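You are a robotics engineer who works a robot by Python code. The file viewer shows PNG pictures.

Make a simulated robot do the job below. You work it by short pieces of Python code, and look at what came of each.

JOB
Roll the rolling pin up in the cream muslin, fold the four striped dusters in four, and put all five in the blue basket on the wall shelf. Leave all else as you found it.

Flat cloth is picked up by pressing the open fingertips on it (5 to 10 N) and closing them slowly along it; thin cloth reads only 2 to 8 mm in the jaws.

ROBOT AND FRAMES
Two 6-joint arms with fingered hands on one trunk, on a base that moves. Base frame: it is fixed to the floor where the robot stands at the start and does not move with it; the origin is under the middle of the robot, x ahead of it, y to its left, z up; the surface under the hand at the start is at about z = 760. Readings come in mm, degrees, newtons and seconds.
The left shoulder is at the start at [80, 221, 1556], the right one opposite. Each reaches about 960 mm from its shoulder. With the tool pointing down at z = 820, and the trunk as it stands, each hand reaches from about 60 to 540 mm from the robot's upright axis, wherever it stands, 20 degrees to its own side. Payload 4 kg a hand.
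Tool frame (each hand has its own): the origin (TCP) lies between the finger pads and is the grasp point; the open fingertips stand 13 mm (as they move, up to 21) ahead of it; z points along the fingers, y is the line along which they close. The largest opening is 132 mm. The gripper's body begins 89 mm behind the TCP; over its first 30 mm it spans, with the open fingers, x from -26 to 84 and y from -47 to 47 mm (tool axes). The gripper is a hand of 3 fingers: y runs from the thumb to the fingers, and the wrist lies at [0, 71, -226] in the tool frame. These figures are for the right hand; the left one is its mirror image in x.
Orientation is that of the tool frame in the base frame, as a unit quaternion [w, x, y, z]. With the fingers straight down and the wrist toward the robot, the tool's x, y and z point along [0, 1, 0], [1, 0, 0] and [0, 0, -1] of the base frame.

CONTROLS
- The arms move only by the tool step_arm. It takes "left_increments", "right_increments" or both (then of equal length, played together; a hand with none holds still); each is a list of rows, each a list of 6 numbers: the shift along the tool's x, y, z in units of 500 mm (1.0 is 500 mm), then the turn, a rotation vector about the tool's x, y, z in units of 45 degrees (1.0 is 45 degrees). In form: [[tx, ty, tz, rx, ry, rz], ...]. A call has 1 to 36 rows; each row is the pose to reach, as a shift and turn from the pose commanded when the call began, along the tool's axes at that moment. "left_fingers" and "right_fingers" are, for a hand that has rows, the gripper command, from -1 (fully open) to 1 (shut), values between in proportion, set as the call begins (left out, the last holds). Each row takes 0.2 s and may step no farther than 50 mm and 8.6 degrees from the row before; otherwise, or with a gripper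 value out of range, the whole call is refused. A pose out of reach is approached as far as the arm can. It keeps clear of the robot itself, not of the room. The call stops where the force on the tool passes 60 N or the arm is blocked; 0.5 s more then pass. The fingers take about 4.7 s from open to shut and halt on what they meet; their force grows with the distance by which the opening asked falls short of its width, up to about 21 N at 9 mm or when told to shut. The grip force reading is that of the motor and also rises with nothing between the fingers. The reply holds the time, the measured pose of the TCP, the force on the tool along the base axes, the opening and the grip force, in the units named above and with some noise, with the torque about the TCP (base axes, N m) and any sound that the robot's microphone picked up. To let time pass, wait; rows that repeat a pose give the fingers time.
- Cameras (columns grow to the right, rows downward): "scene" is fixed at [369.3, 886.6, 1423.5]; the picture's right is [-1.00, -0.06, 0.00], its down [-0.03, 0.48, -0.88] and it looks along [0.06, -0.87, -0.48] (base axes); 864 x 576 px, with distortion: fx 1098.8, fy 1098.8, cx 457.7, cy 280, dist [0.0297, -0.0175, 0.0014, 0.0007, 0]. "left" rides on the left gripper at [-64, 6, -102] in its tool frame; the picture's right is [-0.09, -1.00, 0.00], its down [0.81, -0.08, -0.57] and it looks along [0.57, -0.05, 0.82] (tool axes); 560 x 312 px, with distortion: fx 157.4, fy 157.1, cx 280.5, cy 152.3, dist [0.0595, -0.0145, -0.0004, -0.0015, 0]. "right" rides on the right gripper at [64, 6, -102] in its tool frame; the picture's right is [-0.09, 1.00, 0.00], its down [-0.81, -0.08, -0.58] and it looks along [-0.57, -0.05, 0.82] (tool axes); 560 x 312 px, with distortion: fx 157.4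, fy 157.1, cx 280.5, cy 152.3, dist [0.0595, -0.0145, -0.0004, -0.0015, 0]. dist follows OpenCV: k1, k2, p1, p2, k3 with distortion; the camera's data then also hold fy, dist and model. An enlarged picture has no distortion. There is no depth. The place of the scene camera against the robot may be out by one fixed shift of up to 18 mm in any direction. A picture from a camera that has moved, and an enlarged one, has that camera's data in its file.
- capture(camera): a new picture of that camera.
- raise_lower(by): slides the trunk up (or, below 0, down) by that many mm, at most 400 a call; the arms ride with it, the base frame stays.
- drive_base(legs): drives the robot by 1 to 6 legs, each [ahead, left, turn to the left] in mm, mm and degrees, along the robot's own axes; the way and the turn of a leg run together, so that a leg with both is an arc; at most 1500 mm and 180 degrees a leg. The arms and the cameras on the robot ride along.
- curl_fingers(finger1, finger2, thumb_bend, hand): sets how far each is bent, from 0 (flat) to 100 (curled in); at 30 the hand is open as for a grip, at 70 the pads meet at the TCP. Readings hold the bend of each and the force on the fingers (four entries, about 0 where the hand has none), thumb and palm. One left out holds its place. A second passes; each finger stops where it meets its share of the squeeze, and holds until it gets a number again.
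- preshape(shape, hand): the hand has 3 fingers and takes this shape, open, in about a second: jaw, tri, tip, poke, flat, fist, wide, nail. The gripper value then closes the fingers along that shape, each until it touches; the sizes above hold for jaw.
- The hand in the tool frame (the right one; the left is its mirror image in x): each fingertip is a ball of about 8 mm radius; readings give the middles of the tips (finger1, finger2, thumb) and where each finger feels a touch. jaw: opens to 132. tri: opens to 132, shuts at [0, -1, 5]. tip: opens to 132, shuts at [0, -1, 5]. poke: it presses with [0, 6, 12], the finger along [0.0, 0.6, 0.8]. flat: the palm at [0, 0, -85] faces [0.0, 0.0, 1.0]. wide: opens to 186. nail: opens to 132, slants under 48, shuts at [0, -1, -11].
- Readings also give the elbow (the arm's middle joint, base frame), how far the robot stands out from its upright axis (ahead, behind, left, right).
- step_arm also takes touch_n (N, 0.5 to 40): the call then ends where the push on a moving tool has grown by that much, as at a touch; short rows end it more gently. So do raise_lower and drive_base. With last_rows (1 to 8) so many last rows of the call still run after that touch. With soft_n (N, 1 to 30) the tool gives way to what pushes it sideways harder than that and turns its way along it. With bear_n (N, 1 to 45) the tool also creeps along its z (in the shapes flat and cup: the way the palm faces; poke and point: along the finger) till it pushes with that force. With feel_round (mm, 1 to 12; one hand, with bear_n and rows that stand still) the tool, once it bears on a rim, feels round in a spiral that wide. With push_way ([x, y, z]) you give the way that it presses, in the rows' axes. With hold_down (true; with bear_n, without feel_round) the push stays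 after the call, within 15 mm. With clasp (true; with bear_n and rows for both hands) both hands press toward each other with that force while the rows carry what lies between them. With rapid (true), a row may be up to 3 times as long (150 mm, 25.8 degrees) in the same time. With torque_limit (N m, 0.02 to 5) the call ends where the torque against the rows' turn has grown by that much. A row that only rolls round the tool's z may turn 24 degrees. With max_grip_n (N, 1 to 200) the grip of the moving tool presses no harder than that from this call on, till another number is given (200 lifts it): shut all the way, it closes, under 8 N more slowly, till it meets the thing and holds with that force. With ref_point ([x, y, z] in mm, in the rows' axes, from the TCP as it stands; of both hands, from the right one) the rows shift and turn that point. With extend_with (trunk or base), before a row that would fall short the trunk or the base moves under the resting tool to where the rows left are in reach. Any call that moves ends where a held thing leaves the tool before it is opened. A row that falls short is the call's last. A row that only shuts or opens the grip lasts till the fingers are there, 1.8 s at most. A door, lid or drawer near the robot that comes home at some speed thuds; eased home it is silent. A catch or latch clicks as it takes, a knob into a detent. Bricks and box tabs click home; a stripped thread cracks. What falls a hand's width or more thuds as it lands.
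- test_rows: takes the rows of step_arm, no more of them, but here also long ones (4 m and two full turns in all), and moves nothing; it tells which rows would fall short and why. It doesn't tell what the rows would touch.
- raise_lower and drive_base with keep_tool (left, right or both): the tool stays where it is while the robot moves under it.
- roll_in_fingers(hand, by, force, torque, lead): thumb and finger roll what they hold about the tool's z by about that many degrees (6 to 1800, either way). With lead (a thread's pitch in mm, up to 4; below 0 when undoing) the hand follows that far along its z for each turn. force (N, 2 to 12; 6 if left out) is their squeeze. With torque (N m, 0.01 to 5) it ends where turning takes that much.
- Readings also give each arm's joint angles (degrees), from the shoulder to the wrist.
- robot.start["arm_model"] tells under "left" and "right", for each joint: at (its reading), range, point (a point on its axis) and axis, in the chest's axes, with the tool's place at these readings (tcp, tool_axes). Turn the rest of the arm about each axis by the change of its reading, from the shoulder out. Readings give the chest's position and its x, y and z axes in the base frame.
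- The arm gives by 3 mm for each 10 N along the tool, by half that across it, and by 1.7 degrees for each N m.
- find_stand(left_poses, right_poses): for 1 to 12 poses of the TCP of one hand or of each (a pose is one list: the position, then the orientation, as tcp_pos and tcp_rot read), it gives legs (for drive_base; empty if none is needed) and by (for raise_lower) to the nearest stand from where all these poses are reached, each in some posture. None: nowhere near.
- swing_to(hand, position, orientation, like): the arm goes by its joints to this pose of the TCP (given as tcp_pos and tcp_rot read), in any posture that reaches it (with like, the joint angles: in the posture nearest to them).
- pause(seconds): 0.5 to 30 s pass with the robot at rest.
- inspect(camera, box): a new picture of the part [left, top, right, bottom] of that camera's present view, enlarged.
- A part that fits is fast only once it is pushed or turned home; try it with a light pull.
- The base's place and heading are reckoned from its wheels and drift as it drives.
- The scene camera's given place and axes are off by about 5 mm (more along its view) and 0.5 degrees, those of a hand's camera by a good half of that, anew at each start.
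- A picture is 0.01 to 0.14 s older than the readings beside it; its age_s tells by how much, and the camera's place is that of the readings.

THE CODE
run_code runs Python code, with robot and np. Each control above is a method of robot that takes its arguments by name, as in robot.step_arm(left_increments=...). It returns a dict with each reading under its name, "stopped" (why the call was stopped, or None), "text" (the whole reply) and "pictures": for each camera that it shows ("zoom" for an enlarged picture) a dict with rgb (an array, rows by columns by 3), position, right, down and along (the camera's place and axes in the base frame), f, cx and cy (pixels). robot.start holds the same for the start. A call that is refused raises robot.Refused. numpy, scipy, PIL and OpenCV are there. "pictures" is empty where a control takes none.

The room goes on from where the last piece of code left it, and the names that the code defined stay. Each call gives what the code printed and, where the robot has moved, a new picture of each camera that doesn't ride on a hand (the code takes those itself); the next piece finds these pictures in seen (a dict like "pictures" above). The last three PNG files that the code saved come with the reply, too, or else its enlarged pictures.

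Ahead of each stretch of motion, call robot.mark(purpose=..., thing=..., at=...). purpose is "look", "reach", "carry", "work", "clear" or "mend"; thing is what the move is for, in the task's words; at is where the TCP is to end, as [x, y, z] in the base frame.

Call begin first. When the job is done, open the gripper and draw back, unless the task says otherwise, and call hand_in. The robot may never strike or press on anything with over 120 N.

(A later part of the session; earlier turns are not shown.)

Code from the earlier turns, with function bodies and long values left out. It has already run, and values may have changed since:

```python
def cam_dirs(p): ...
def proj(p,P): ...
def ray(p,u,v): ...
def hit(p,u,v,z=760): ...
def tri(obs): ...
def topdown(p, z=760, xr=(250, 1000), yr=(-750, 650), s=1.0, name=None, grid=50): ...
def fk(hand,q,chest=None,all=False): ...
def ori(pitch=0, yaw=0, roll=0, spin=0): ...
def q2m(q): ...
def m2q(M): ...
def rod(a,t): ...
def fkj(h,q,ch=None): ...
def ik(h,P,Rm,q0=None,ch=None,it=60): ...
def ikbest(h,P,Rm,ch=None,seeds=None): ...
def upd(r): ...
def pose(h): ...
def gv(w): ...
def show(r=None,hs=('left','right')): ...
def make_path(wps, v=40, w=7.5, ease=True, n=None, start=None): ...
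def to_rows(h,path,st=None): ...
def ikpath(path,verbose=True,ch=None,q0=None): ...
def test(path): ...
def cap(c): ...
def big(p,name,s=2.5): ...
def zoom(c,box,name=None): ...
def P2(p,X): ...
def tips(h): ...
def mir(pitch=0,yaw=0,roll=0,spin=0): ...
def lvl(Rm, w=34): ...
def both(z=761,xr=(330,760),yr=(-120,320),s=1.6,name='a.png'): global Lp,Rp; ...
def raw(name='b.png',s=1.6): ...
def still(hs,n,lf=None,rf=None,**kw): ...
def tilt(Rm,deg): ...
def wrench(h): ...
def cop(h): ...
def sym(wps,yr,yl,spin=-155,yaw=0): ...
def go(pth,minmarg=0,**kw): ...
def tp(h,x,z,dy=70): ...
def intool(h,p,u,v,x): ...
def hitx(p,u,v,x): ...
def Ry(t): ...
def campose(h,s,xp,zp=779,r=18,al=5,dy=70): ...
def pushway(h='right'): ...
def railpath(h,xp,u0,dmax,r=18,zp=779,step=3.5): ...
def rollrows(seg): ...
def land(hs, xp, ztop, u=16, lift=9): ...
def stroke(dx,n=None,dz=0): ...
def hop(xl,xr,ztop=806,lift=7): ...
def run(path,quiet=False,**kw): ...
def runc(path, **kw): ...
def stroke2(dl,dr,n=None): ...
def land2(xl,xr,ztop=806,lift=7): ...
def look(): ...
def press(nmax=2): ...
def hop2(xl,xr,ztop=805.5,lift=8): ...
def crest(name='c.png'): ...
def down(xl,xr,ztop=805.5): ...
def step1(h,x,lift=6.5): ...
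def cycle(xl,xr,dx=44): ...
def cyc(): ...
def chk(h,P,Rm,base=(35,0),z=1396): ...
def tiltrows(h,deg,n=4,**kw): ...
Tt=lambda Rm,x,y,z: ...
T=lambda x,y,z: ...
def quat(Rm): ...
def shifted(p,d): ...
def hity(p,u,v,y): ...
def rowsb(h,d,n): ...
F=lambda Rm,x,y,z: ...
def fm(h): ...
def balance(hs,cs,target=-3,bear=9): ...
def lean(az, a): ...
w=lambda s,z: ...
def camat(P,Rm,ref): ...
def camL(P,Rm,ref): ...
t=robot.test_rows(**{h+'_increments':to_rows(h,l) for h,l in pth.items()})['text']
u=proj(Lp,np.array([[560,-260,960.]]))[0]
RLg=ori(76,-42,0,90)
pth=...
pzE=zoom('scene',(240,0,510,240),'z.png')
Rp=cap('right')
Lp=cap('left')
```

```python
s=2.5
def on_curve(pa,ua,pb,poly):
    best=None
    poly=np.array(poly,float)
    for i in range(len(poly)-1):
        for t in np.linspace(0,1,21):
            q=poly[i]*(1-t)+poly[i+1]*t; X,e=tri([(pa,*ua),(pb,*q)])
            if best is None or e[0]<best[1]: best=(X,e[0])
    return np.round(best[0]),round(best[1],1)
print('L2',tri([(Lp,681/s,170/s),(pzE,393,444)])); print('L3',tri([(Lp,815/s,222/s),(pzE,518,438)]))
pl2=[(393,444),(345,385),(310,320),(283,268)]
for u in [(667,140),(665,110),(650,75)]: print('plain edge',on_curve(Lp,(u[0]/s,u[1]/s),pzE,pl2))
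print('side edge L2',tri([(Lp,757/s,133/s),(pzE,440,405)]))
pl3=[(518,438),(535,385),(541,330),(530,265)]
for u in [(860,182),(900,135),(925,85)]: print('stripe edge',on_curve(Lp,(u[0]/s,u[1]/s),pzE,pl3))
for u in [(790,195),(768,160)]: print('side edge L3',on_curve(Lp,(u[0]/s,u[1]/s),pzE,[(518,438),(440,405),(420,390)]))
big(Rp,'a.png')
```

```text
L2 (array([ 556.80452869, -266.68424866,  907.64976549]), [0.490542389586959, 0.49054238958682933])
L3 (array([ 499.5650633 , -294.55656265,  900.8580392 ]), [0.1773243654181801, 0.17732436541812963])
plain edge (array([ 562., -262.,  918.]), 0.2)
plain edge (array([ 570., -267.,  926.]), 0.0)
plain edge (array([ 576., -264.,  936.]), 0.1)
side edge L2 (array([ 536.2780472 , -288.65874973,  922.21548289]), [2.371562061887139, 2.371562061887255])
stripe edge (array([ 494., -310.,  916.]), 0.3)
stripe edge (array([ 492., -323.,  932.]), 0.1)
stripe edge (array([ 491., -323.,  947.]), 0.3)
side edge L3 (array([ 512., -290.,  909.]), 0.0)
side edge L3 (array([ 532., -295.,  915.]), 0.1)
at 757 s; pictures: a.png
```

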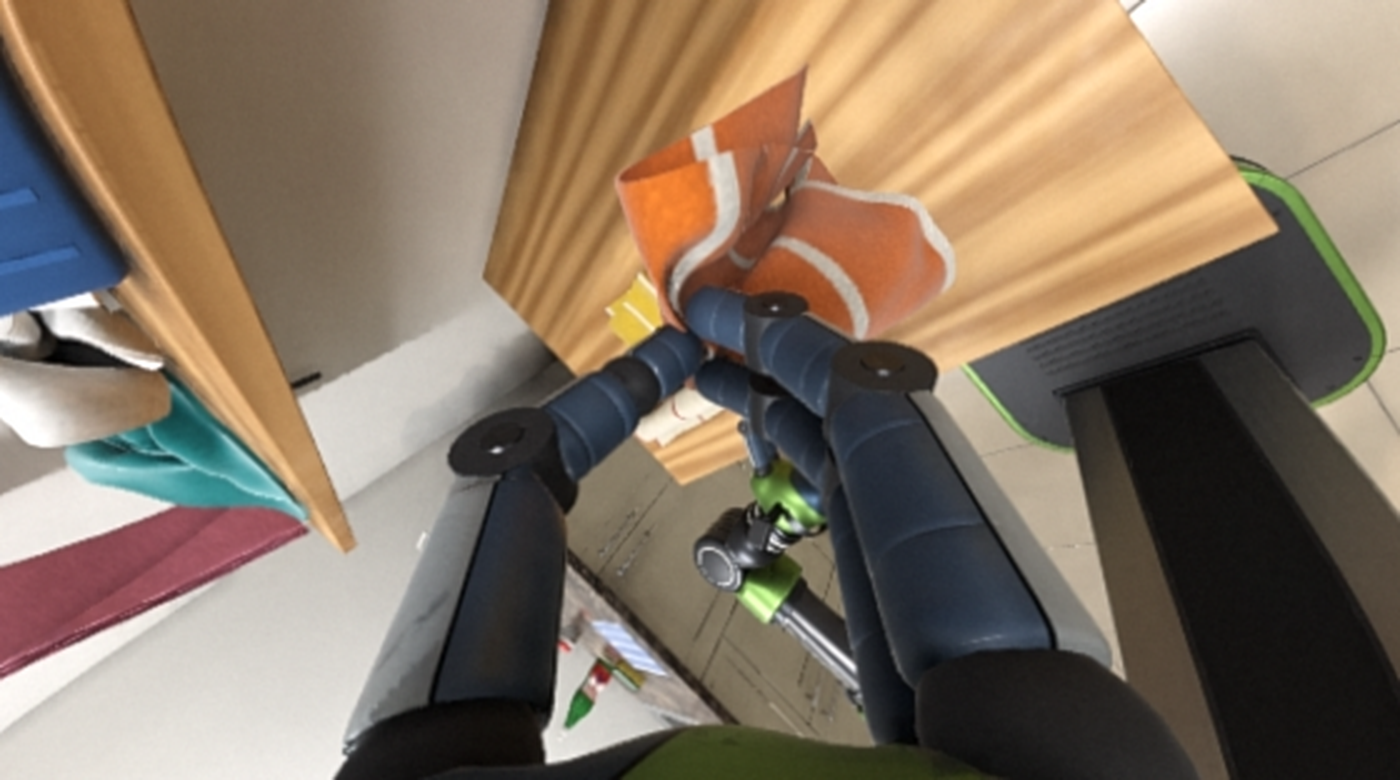

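```python
RLc=ori(98,-42,0,0)
dz_=RLc[:,2]; C3=np.array([499.6,-294.6,901.])
pre=C3-dz_*45+[0,0,10]; fin=C3+dz_*17+[0,0,9]
pth=make_path({'left':[(pre,RLc),(fin,RLc)]},v=[25,10],w=8)
ikpath(pth); print(pre,fin)
print(robot.test_rows(left_increments=to_rows('left',pth['left']))['text'][:500])
```

```text
left rows 20 min margin 10 at 0 max err 0.0 max dq 7 q_end [ -6 -22 101  51 -39 -64] wrist end [ 339. -150.  951.] wrist xmax [353.  -9. 950.]
[ 466.4839334  -264.7821597   904.73721046] [ 512.11051405 -305.86451745  912.36594272]
left hand would fall short: row 7, 8, 9, 10, 11, 12, 13, 14, 15, 16, 17, 18, 19, 20 (row 7: the arm would meet the robot's body; short by 6.0 mm and 9.0 degrees; another posture of the arm reaches the last pose; with extend_with the robot looks for a place from which the rows are in reach)
left fingertips at the last pose, as now bent (base frame): [[506.0, -316.0, 936.0], [522.0, -298.0, 936.0], [518.0, -311.0, 889.0]]
at 757 s; pictures: scene
```

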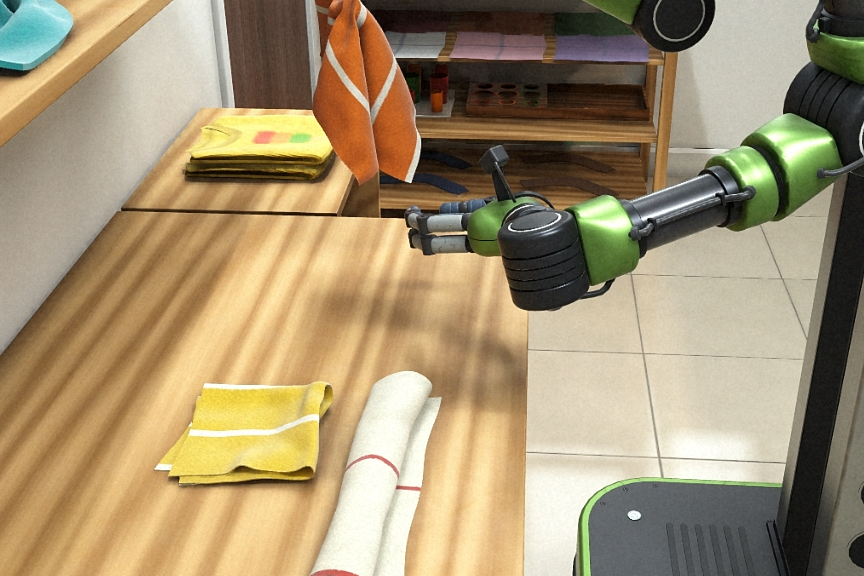

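```python
Pr,Rr=pose('right')
C3b=C3+[55,0,0]
pre=C3b-dz_*45+[0,0,10]; fin=C3b+dz_*17+[0,0,9]
pthall=make_path({'left':[(pre,RLc),(fin,RLc)]},v=[25,10],w=8)
t=robot.test_rows(left_increments=to_rows('left',pthall['left']))['text']; print(t[:300]); assert 'every row is in reach' in t
pth=make_path({'left':[(pre,RLc)],'right':[(Pr+[55,0,0],Rr)]},v=25,w=8)
robot.mark(purpose='mend',thing='orange striped duster',at=fin.round().tolist())
r=go(pth,lf=32)
pzE=zoom('scene',(240,60,450,240),'z.png'); Lp=cap('left'); big(Lp,'b.png'); print(tips('left').round())
```

```text
every row is in reach
left fingertips at the last pose, as now bent (base frame): [[561.0, -316.0, 936.0], [577.0, -298.0, 936.0], [573.0, -311.0, 889.0]]
t 760.3 stopped: None | base [36.2, -342.4, -0.9] chest [37.1, -342.0, 1412.3]
  left [521.7, -264.7, 904.8] F [0.6, -0.9, 0.9] w 31.3 gf 0.1 ff [0.0, 0.0, 0.0, 0.1, 0.1, 0.0] q [  4 -21 100  56 -47 -74]
  right [625.3, -350.0, 1113.1] F [0.7, 0.0, 0.7] w 0.0 gf 5.9 ff [0.1, 0.0, 0.0, 0.0, 0.0, 0.1] q [-14  15 120  32 -71 157]
[[ 515. -275.  929.]
 [ 531. -257.  930.]
 [ 527. -269.  880.]]
at 760 s; pictures: scene, z.png, b.png
```

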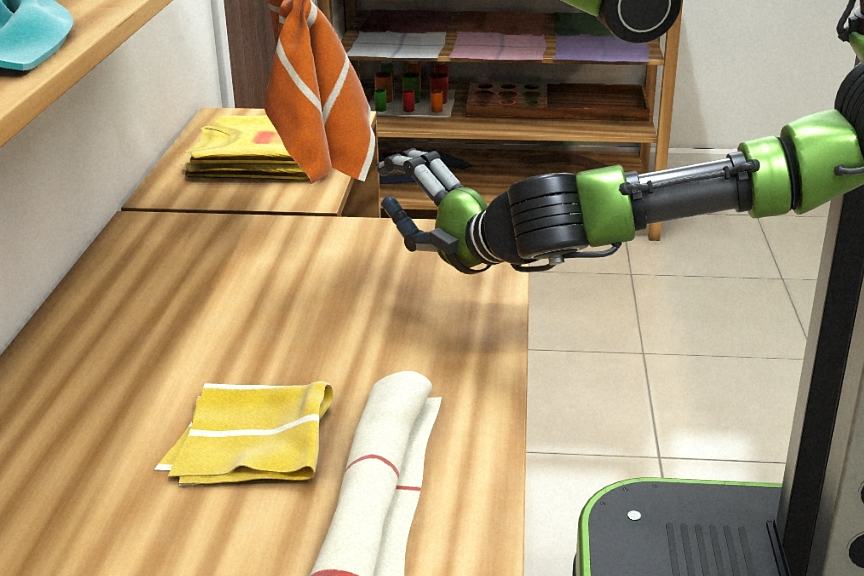

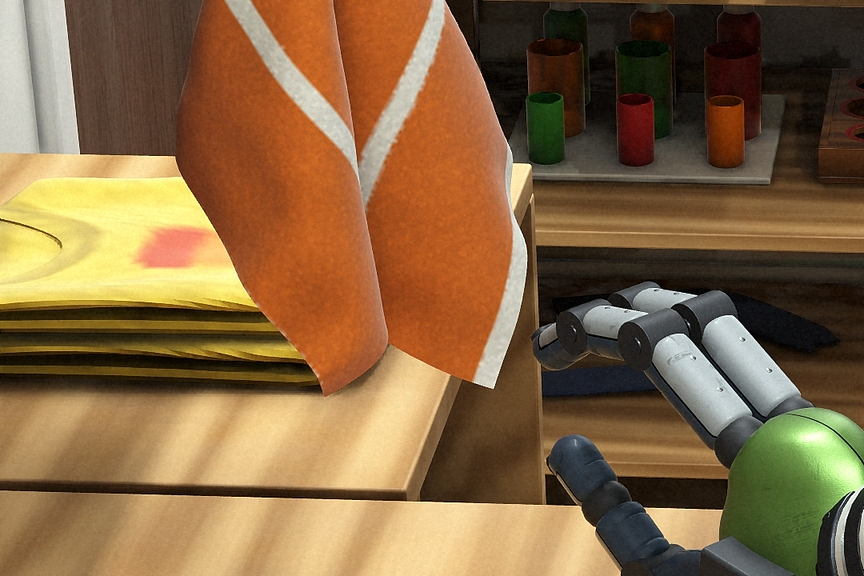

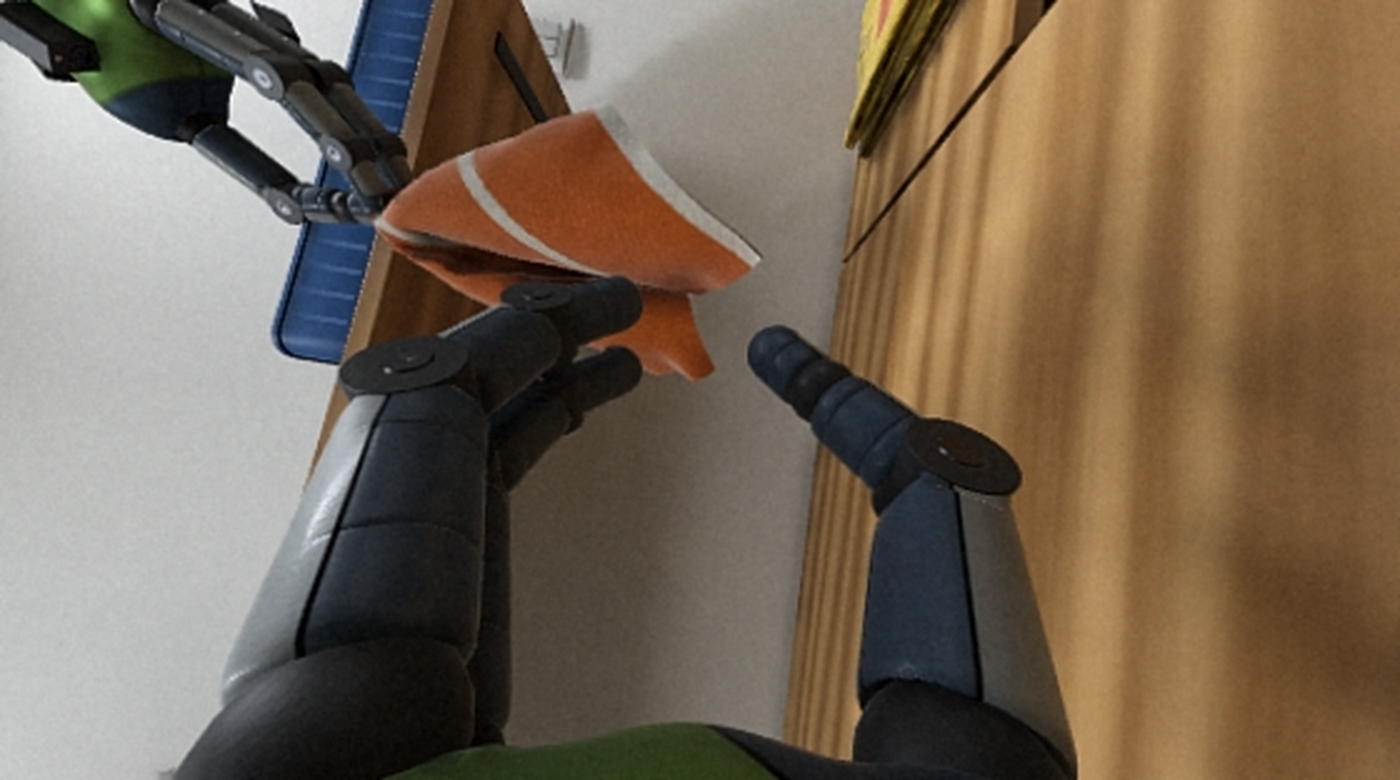

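```python
Cn,e=tri([(Lp,762/2.5,258/2.5),(pzE,494,388)]); print(Cn,e)
RLc2=ori(112,-42,0,0)
dg=np.array([0.49,-0.44,0.75]); tgt=Cn+dg*24-RLc2[:,2]*5; print(tgt)
pth=make_path({'left':[(tgt-RLc2[:,2]*30+[0,0,-1],RLc2),(tgt,RLc2)]},v=12,w=6)
ikpath(pth)
r=go(pth,quiet=True)
Lp=cap('left'); big(Lp,'a.png')
r=still(['left'],6,lf=0,max_grip_n=7)
Lp=cap('left'); big(Lp,'b.png'); zoom('scene',(240,60,450,240),'z.png');
```

```text
[ 558.3626976  -317.43961614  889.63200305] [0.969322470539041, 0.9693224705388197]
[ 566.67753818 -324.89758067  905.75897008]
left rows 9 min margin 46 at 0 max err 0.0 max dq 9 q_end [ -8 -10  81  87 -31 -98] wrist end [ 392. -167.  887.] wrist xmax [ 392. -167.  887.]
t 765.6 stopped: None | base [36.2, -342.4, -0.9] chest [37.4, -342.0, 1412.3]
  left [566.6, -325.1, 905.4] F [0.9, -0.9, -0.2] w 0.0 gf 6.7 ff [0.1, 0.1, 0.1, 0.0, 0.1, 0.0] q [ -8 -11  82  87 -31 -98]
at 766 s; pictures: scene, a.png, b.png, z.png
```

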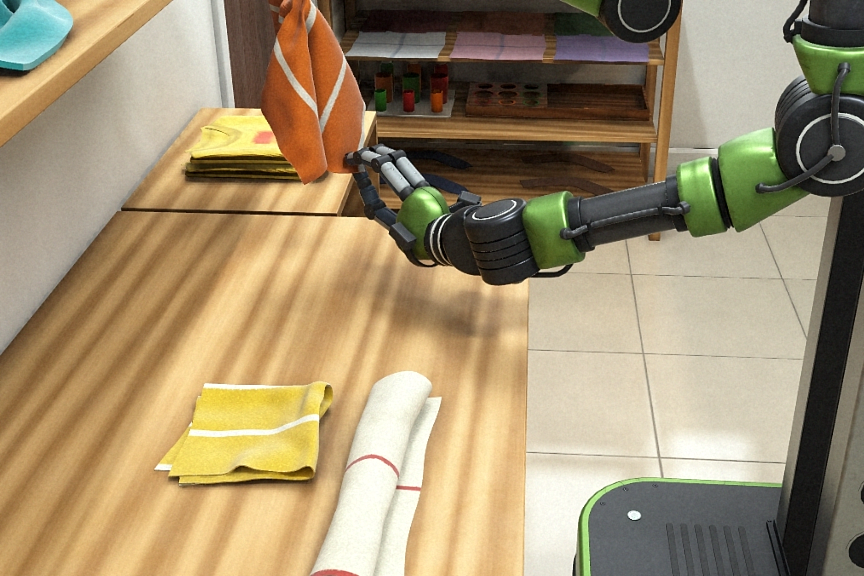

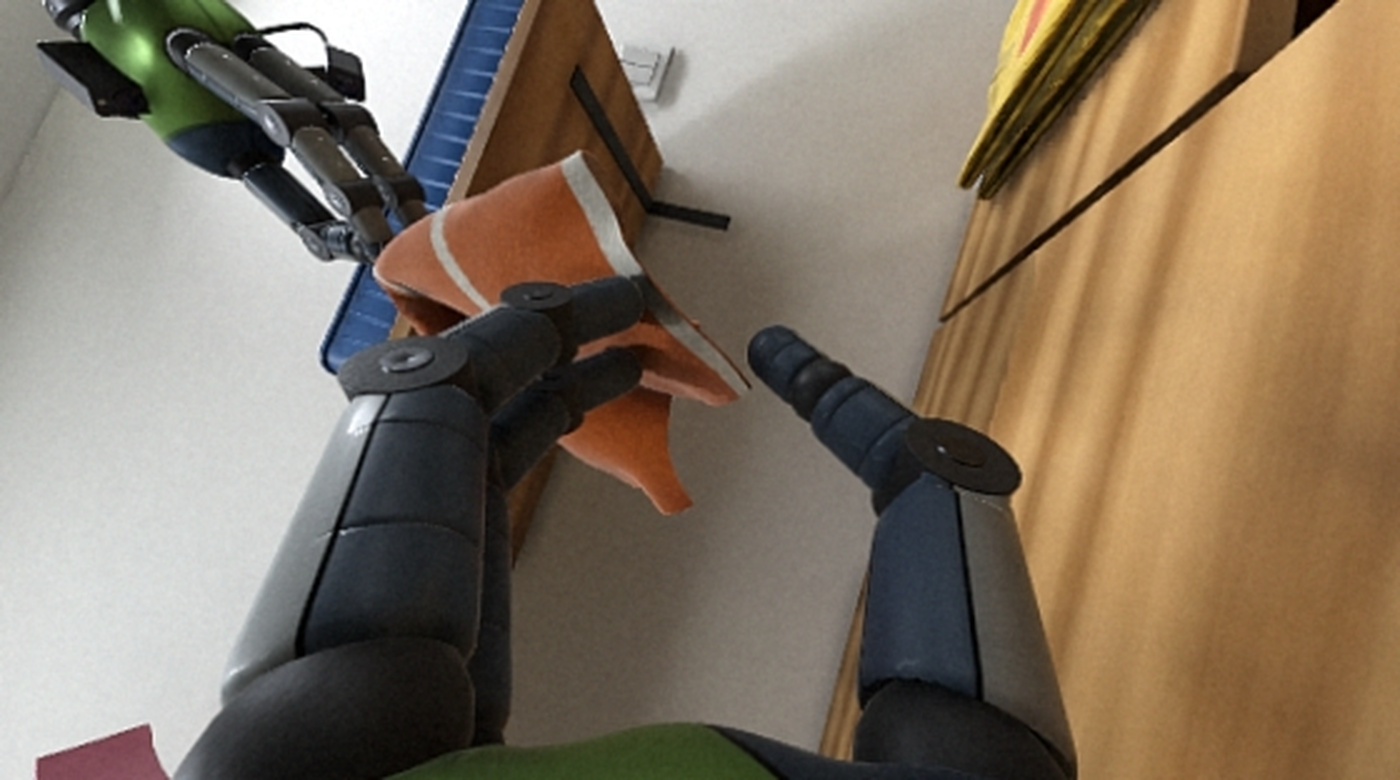

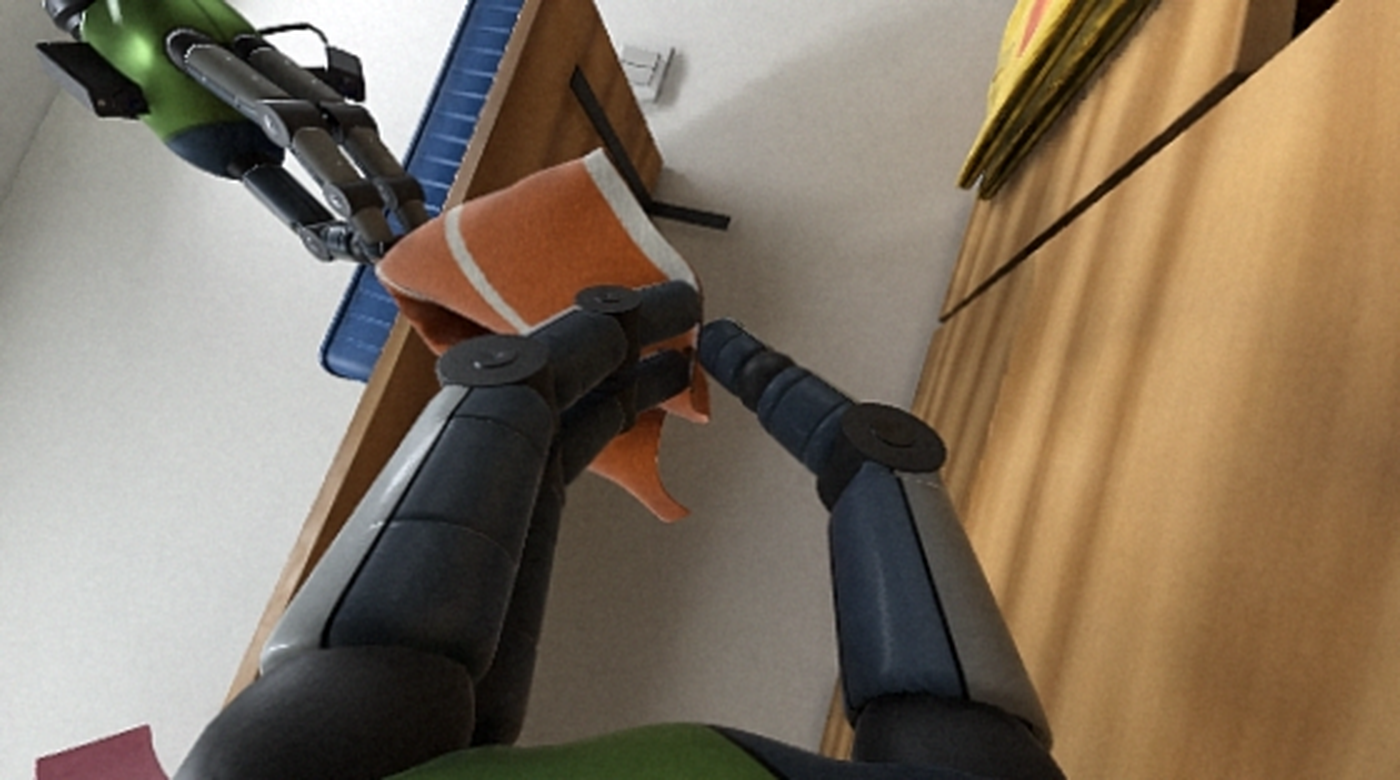

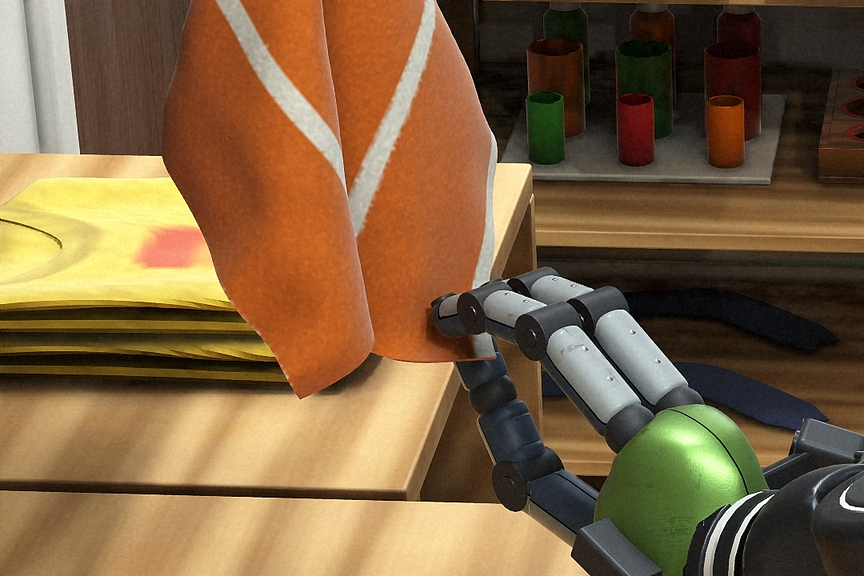

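```python
robot.mark(purpose='mend',thing='orange striped duster',at=[575,-225,1135])
pth=make_path({'left':[((560,-255,1010),ori(85,-32,0,0)),((575,-225,1135),ori(48,-18,0,0))],
               'right':[((612,-415,1055),lean(-118,36)),((592,-385,1000),lean(-100,45))]},v=26,w=7)
ikpath(pth); print([int(np.linalg.norm(a[0]-b[0])) for a,b in zip(pth['left'],pth['right'])])
t=robot.test_rows(**{h+'_increments':to_rows(h,l) for h,l in pth.items()})['text']; print(t[:200]); assert 'every row is in reach' in t
r=runc(pth)
r=still(['right'],3,rf=30)
pth=make_path({'right':[((585,-440,960),lean(-95,52))]},v=25); ikpath(pth)
r=runc(pth); show(r)
pzE=zoom('scene',(200,0,500,280),'z.png'); Rp=cap('right'); big(Rp,'b.png'); Lp=cap('left'); big(Lp,'a.png')
```

```text
left rows 13 min margin -26 at 12 max err 0.1 max dq 17 q_end [ -10   17  133    2 -141   -6] wrist end [ 461. -188. 1338.] wrist xmax [ 461. -188. 1338.]
right rows 13 min margin 18 at 0 max err 0.1 max dq 7 q_end [  3  11  95  83 -85 107] wrist end [ 556. -591. 1109.] wrist xmax [ 556. -591. 1109.]
[208, 194, 181, 176, 175, 174, 174, 178, 185, 193, 201, 207, 210]
left hand would fall short: row 10, 11, 12, 13 (row 10: joint 5 at its end (1 is at the shoulder); short by 3.0 mm and 1.0 degrees; the last pose is in reach with the trunk moved by 150.0 mm; with ext
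Traceback (most recent call last):
  File "code261", line 5, in <module>
    t=robot.test_rows(**{h+'_increments':to_rows(h,l) for h,l in pth.items()})['text']; print(t[:200]); assert 'every row is in reach' in t
                                                                                                               ^^^^^^^^^^^^^^^^^^^^^^^^^^^^
AssertionError
at 766 s; pictures: scene
```

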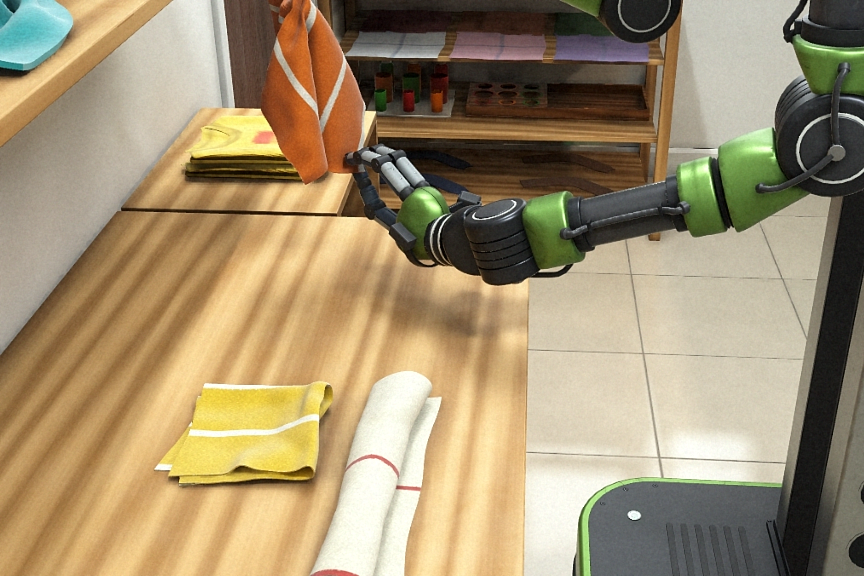

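```python
pth=make_path({'left':[((562,-255,1010),ori(96,-34,0,0)),((580,-225,1135),ori(82,-22,0,0))],
               'right':[((612,-415,1055),lean(-118,36)),((592,-385,1000),lean(-100,45))]},v=26,w=7)
ikpath(pth)
t=robot.test_rows(**{h+'_increments':to_rows(h,l) for h,l in pth.items()})['text']; print(t[:200]); assert 'every row is in reach' in t
r=runc(pth)
r=still(['right'],3,rf=30)
pth=make_path({'right':[((585,-430,955),lean(-95,52))]},v=25); ikpath(pth)
r=runc(pth); show(r)
pzE=zoom('scene',(190,0,490,290),'z.png'); Rp=cap('right'); big(Rp,'b.png'); Lp=cap('left'); big(Lp,'a.png')
```

```text
left rows 12 min margin 7 at 11 max err 0.1 max dq 13 q_end [ -4  -8 140  11 -91 -13] wrist end [ 382. -145. 1236.] wrist xmax [ 389. -162.  898.]
right rows 12 min margin 18 at 0 max err 0.1 max dq 7 q_end [  3  11  95  83 -85 107] wrist end [ 556. -591. 1109.] wrist xmax [ 556. -591. 1109.]
every row is in reach
left fingertips at the last pose, as now bent (base frame): [[583.0, -239.0, 1141.0], [591.0, -216.0, 1142.0], [583.0, -226.0, 1125.0]]
right fingertips at the last pose, as now 
t 773.3 stopped: None | base [36.2, -342.4, -0.9] chest [37.5, -342.3, 1412.3]
  right [592.0, -385.2, 999.5] F [0.6, -0.2, 2.0] w 30.3 gf 0.0 ff [0.1, 0.0, 0.0, 0.0, 0.0, 0.0] q [  3  10  96  83 -85 107]
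right rows 5 min margin 19 at 4 max err 0.0 max dq 5 q_end [ 10  13  80  92 -96  94] wrist end [ 566. -650. 1038.] wrist xmax [ 566. -650. 1038.]
t 774.8 stopped: None | base [36.2, -342.4, -0.9] chest [37.7, -342.6, 1412.3]
  left [580.0, -224.8, 1134.9] F [0.1, -1.2, 1.2] w 0.0 gf 6.7 ff [0.0, 0.0, 0.1, 0.0, 0.0, 0.1] q [ -4  -8 140  12 -91 -13]
  right [585.5, -429.2, 955.1] F [0.3, 0.1, 2.0] w 30.1 gf 0.1 ff [0.1, 0.0, 0.1, 0.1, 0.1, 0.0] q [ 10  12  81  93 -96  94]
at 776 s; pictures: scene, z.png, b.png, a.png
```

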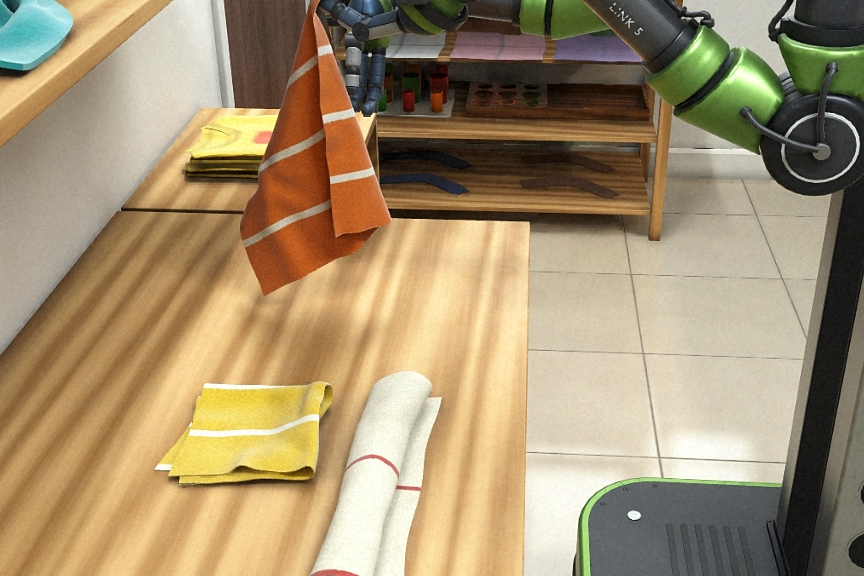

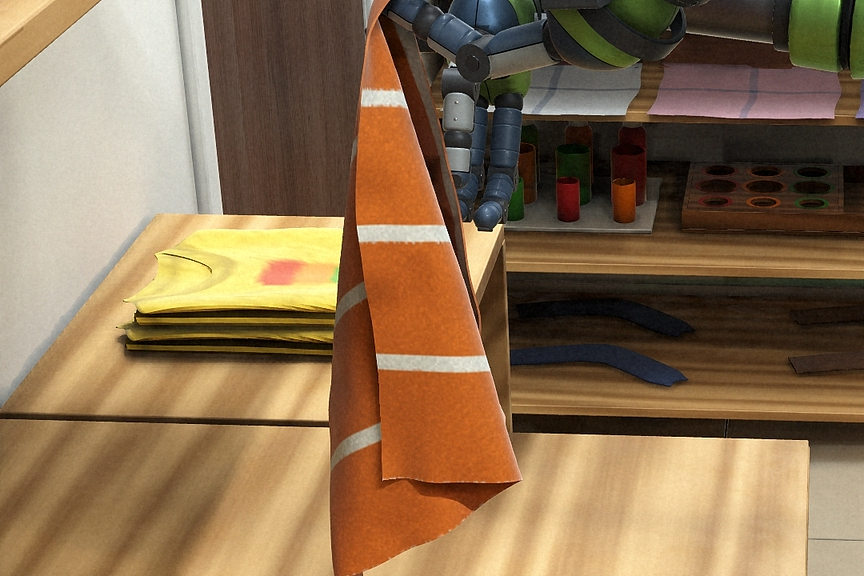

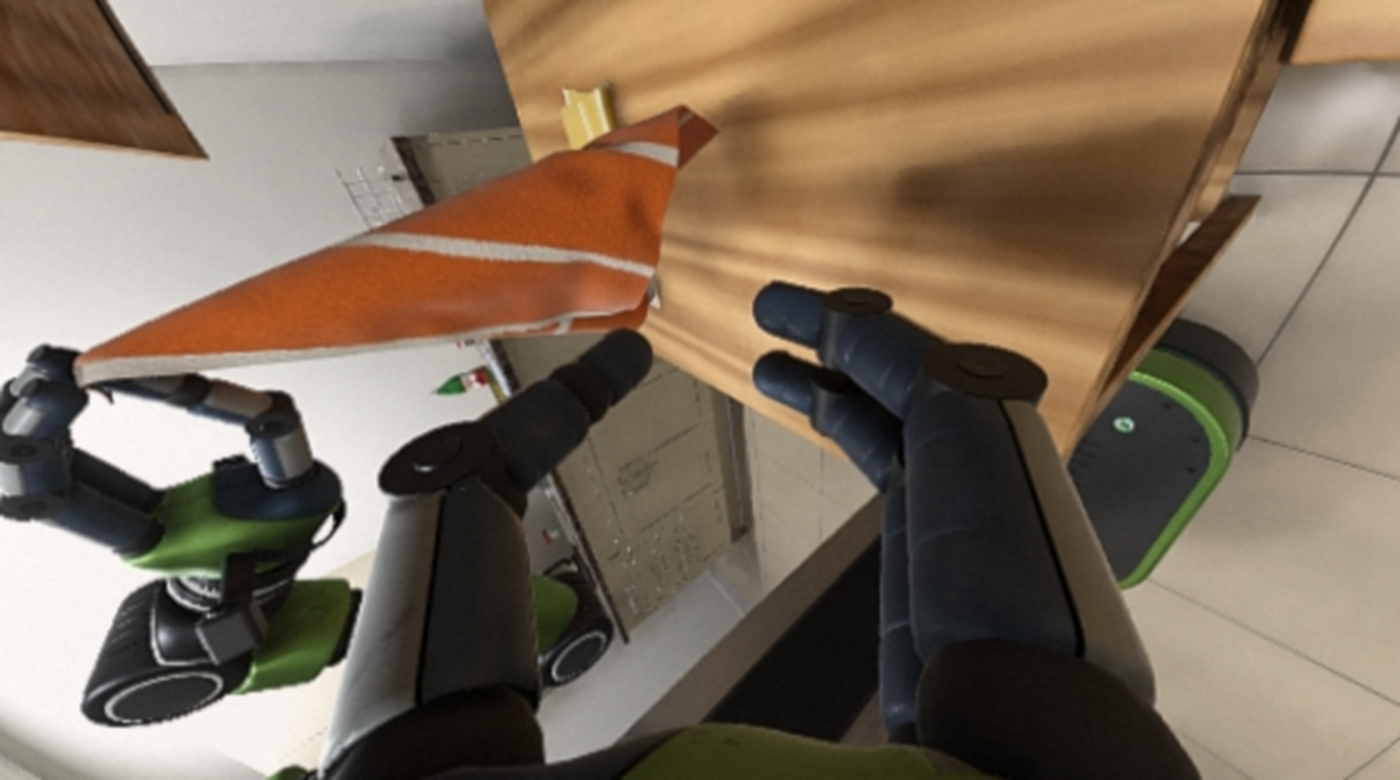

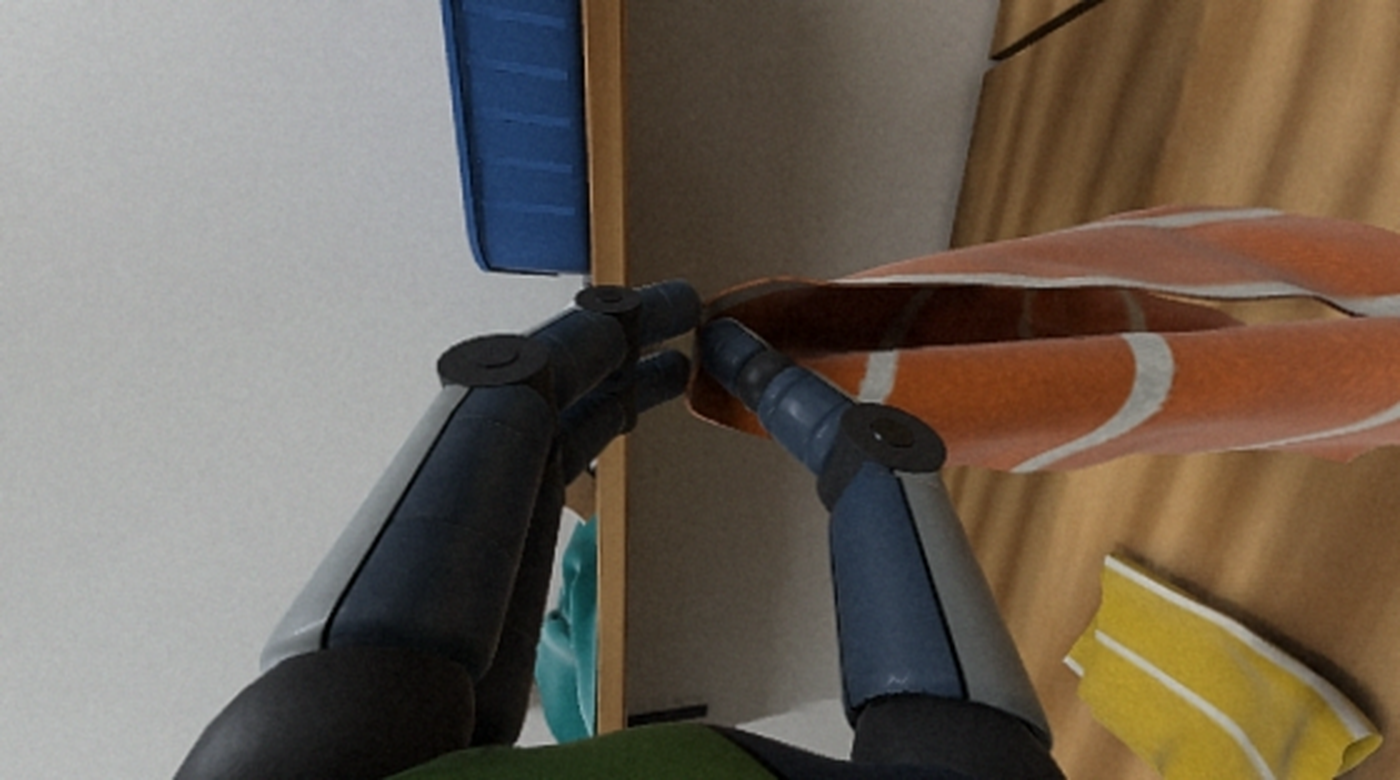

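```python
ps=cap('scene'); pr=cap('right'); pl=cap('left')
big(pr,'r.png'); big(pl,'l.png')
from PIL import Image
Image.fromarray(ps['rgb']).save('s.png')
print(pose('left'),pose('right'))
```

```text
(array([ 580. , -224.8, 1134.9]), array([[ 0.37471849,  0.1274161 ,  0.91834154],
       [ 0.92713782, -0.05018377, -0.37134492],
       [-0.00122948,  0.99057899, -0.13693708]])) (array([ 585.5, -429.2,  955.1]), array([[ 0.99666758, -0.04431554,  0.06848256],
       [-0.08128016, -0.61030129,  0.7879885 ],
       [ 0.00687486, -0.79092887, -0.61186948]]))
at 778 s; pictures: r.png, l.png, s.png
```

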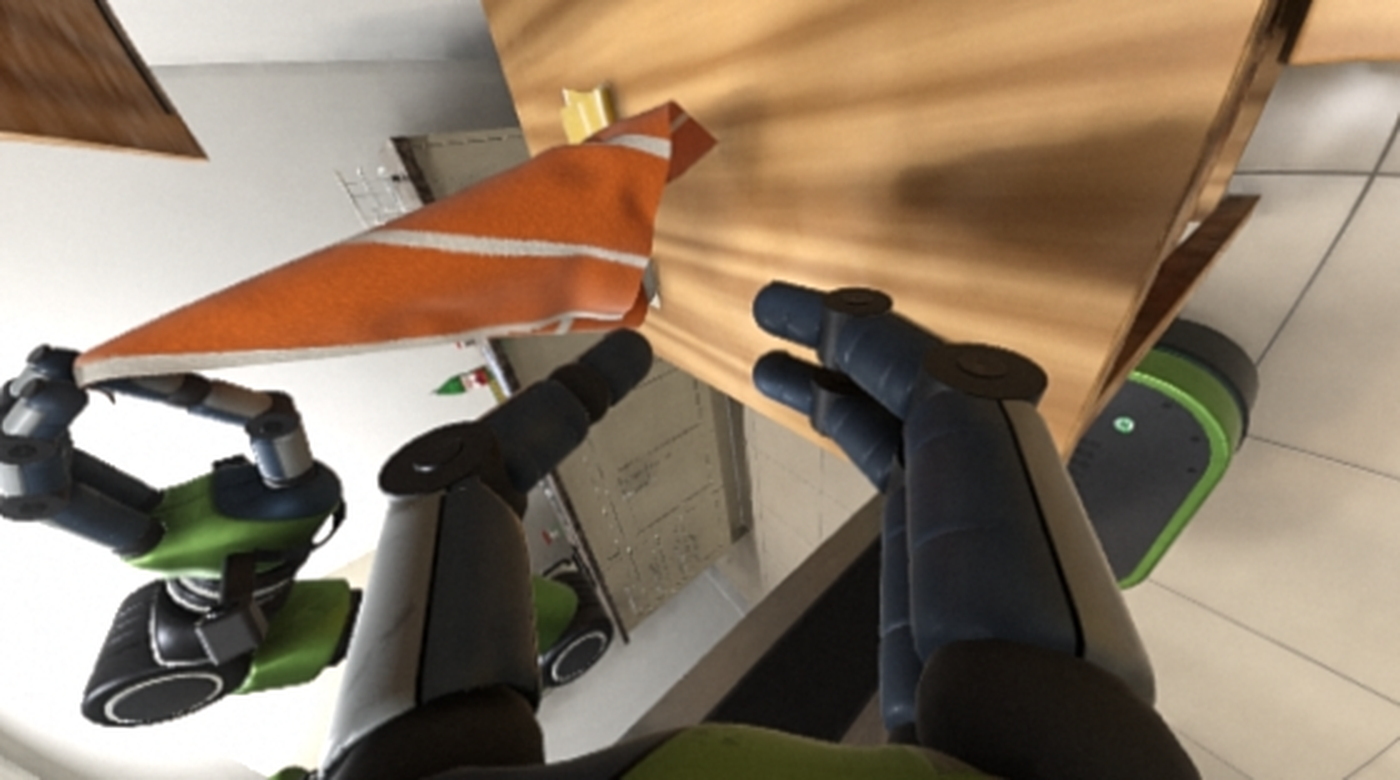

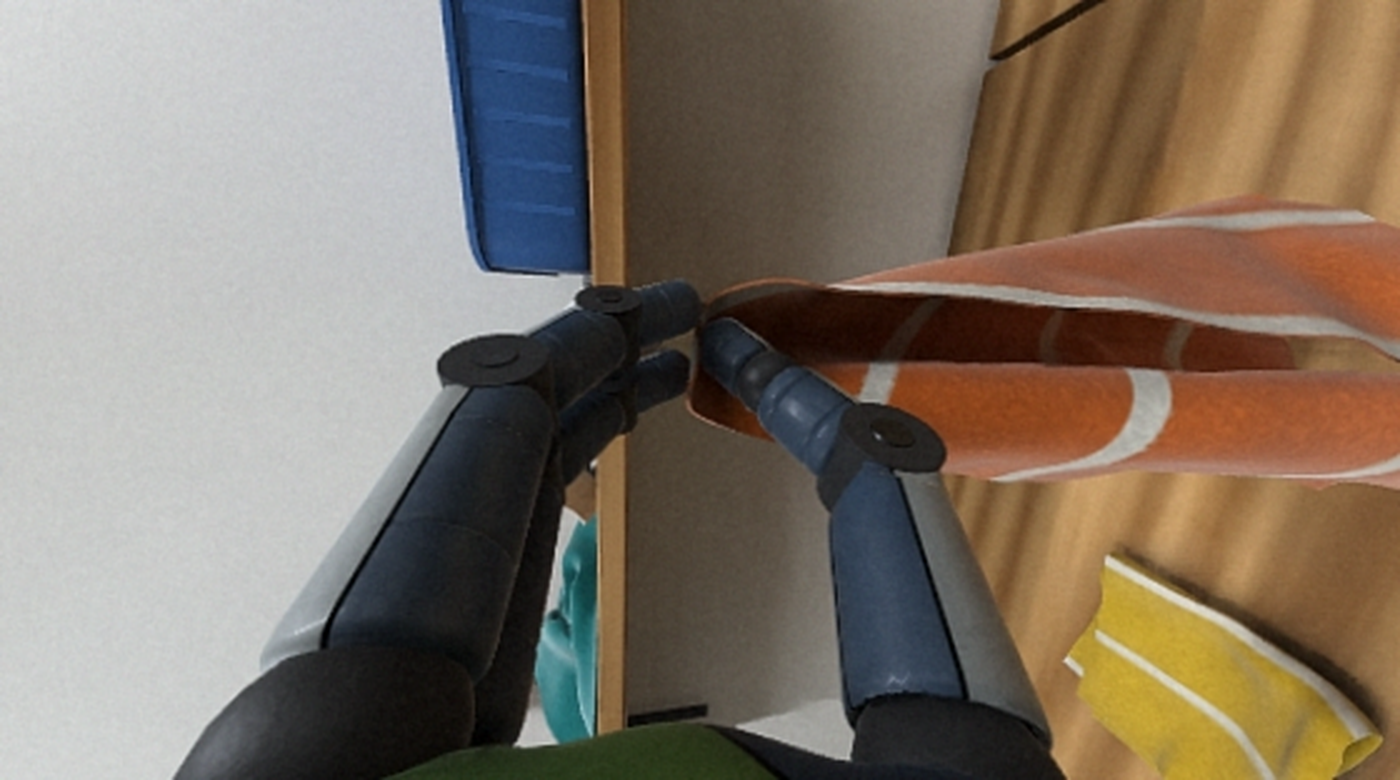

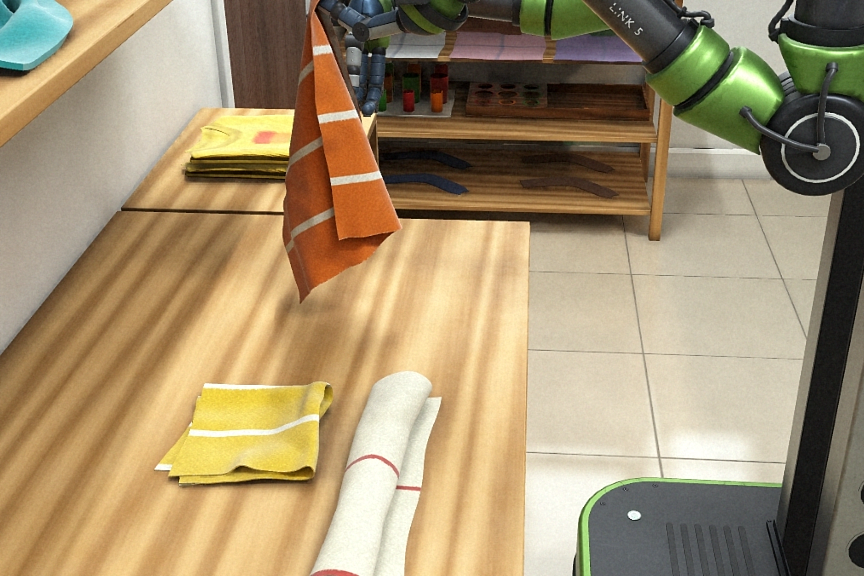

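```python
z1=zoom('right',(200,80,310,160),'z1.png')
z2=zoom('scene',(250,100,450,320),'z2.png')
z3=zoom('left',(400,60,560,220),'z3.png')
print(z1['rgb'].shape,z2['rgb'].shape,z3['rgb'].shape)
print(pr['position'],pl['position'])
```

```text
(312, 560, 3) (576, 864, 3) (312, 560, 3)
[ 641.3 -517.8 1014. ] [ 463.4 -246.5 1154.1]
at 781 s; pictures: z1.png, z2.png, z3.png
```

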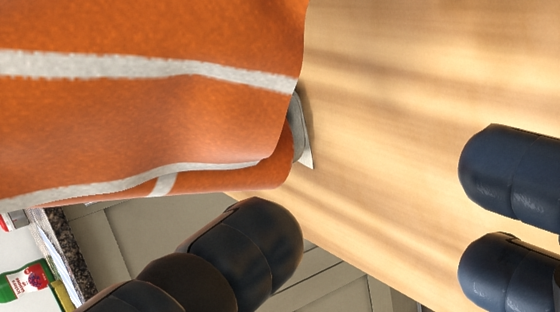

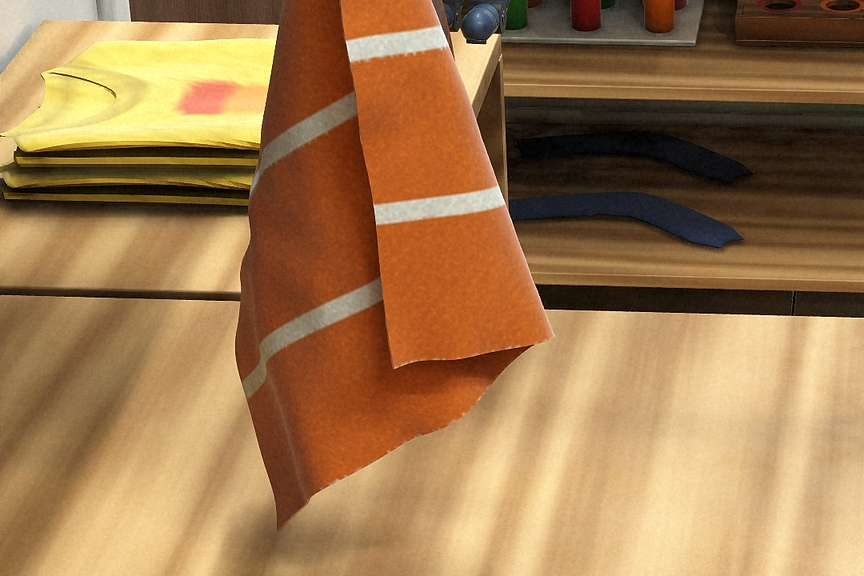

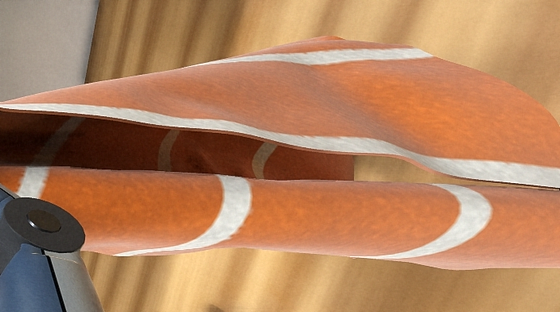

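```python
o=np.array(z1['position']); d=ray(z1,263,158)
Pg=pose('left')[0]
for t in range(240,400,15):
    X=o+d*t
    print(t,np.round(X),round(np.linalg.norm(X-Pg)),np.round(proj(z3,X[None])[0]),np.round(proj(z2,X[None])[0]))
# points along the edge
for uv in [(10,205),(60,197),(110,186),(160,173),(210,169),(250,164)]:
    d=ray(z1,*uv); best=None
    for t in range(200,420,1):
        X=o+d*t; u,v=proj(z3,X[None])[0]
        ve=np.interp(u,[0,100,200,300,380,450,560,900],[108,116,134,152,158,176,187,230])
        e=abs(v-ve)
        if best is None or e<best[0]: best=(e,np.round(X),round(u),round(v),round(np.linalg.norm(X-Pg)))
    print(uv,best)
```

```text
240 [ 568. -309.  922.] 229 [436. -37.] [443. 157.]
255 [ 563. -296.  916.] 231 [453.  -2.] [449. 180.]
270 [ 559. -283.  910.] 233 [470.  32.] [456. 204.]
285 [ 554. -269.  905.] 236 [487.  67.] [462. 228.]
300 [ 550. -256.  899.] 240 [505. 102.] [469. 252.]
315 [ 545. -243.  893.] 245 [522. 137.] [476. 277.]
330 [ 540. -230.  887.] 251 [540. 173.] [483. 302.]
345 [ 536. -217.  882.] 257 [558. 209.] [490. 328.]
360 [ 531. -204.  876.] 265 [576. 245.] [497. 354.]
375 [ 527. -191.  870.] 272 [594. 281.] [504. 380.]
390 [ 522. -178.  864.] 281 [612. 318.] [512. 407.]
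(10, 205) (np.float64(1.0824380074507758), array([ 560., -237., 1003.]), 243, 143, 134)
(60, 197) (np.float64(1.048091460810241), array([ 556., -235.,  984.]), 293, 152, 153)
(110, 186) (np.float64(0.48392085130299733), array([ 554., -234.,  963.]), 344, 155, 174)
(160, 173) (np.float64(0.9588787634537539), array([ 551., -232.,  940.]), 397, 163, 197)
(210, 169) (np.float64(0.03691667609572846), array([ 543., -227.,  915.]), 473, 178, 223)
(250, 164) (np.float64(0.13849345223070486), array([ 538., -226.,  893.]), 536, 185, 245)
at 781 s; pictures: none, as the robot has not moved
```

```python
print(tri([(z1,296,85),(z3,432,52)]))
print('3rd stripe end', on_curve(pr,(668/2.5,150/2.5),z2,[(243,395),(236,350),(243,270)]))
print('bottom corner',tri([(pr,718/2.5,141/2.5),(z2,277,530)]))
print('left lobe tip', on_curve(z2,(553,336),pr,[(645/2.5,320/2.5),(640/2.5,280/2.5)]))
z4=zoom('right',(232,100,272,136),'z1.png')
z5=zoom('left',(500,100,560,180),'z3.png')
```

```text
(array([ 579.47486719, -278.41284739,  884.19179379]), [2.9823601595672877, 2.98236015956731])
3rd stripe end (array([ 645., -239.,  833.]), 6.7)
bottom corner (array([ 637.94334306, -224.7331173 ,  773.19586763]), [0.15670542296119813, 0.1567054229610873])
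left lobe tip (array([ 514., -224.,  874.]), 4.3)
at 783 s; pictures: z1.png, z3.png
```

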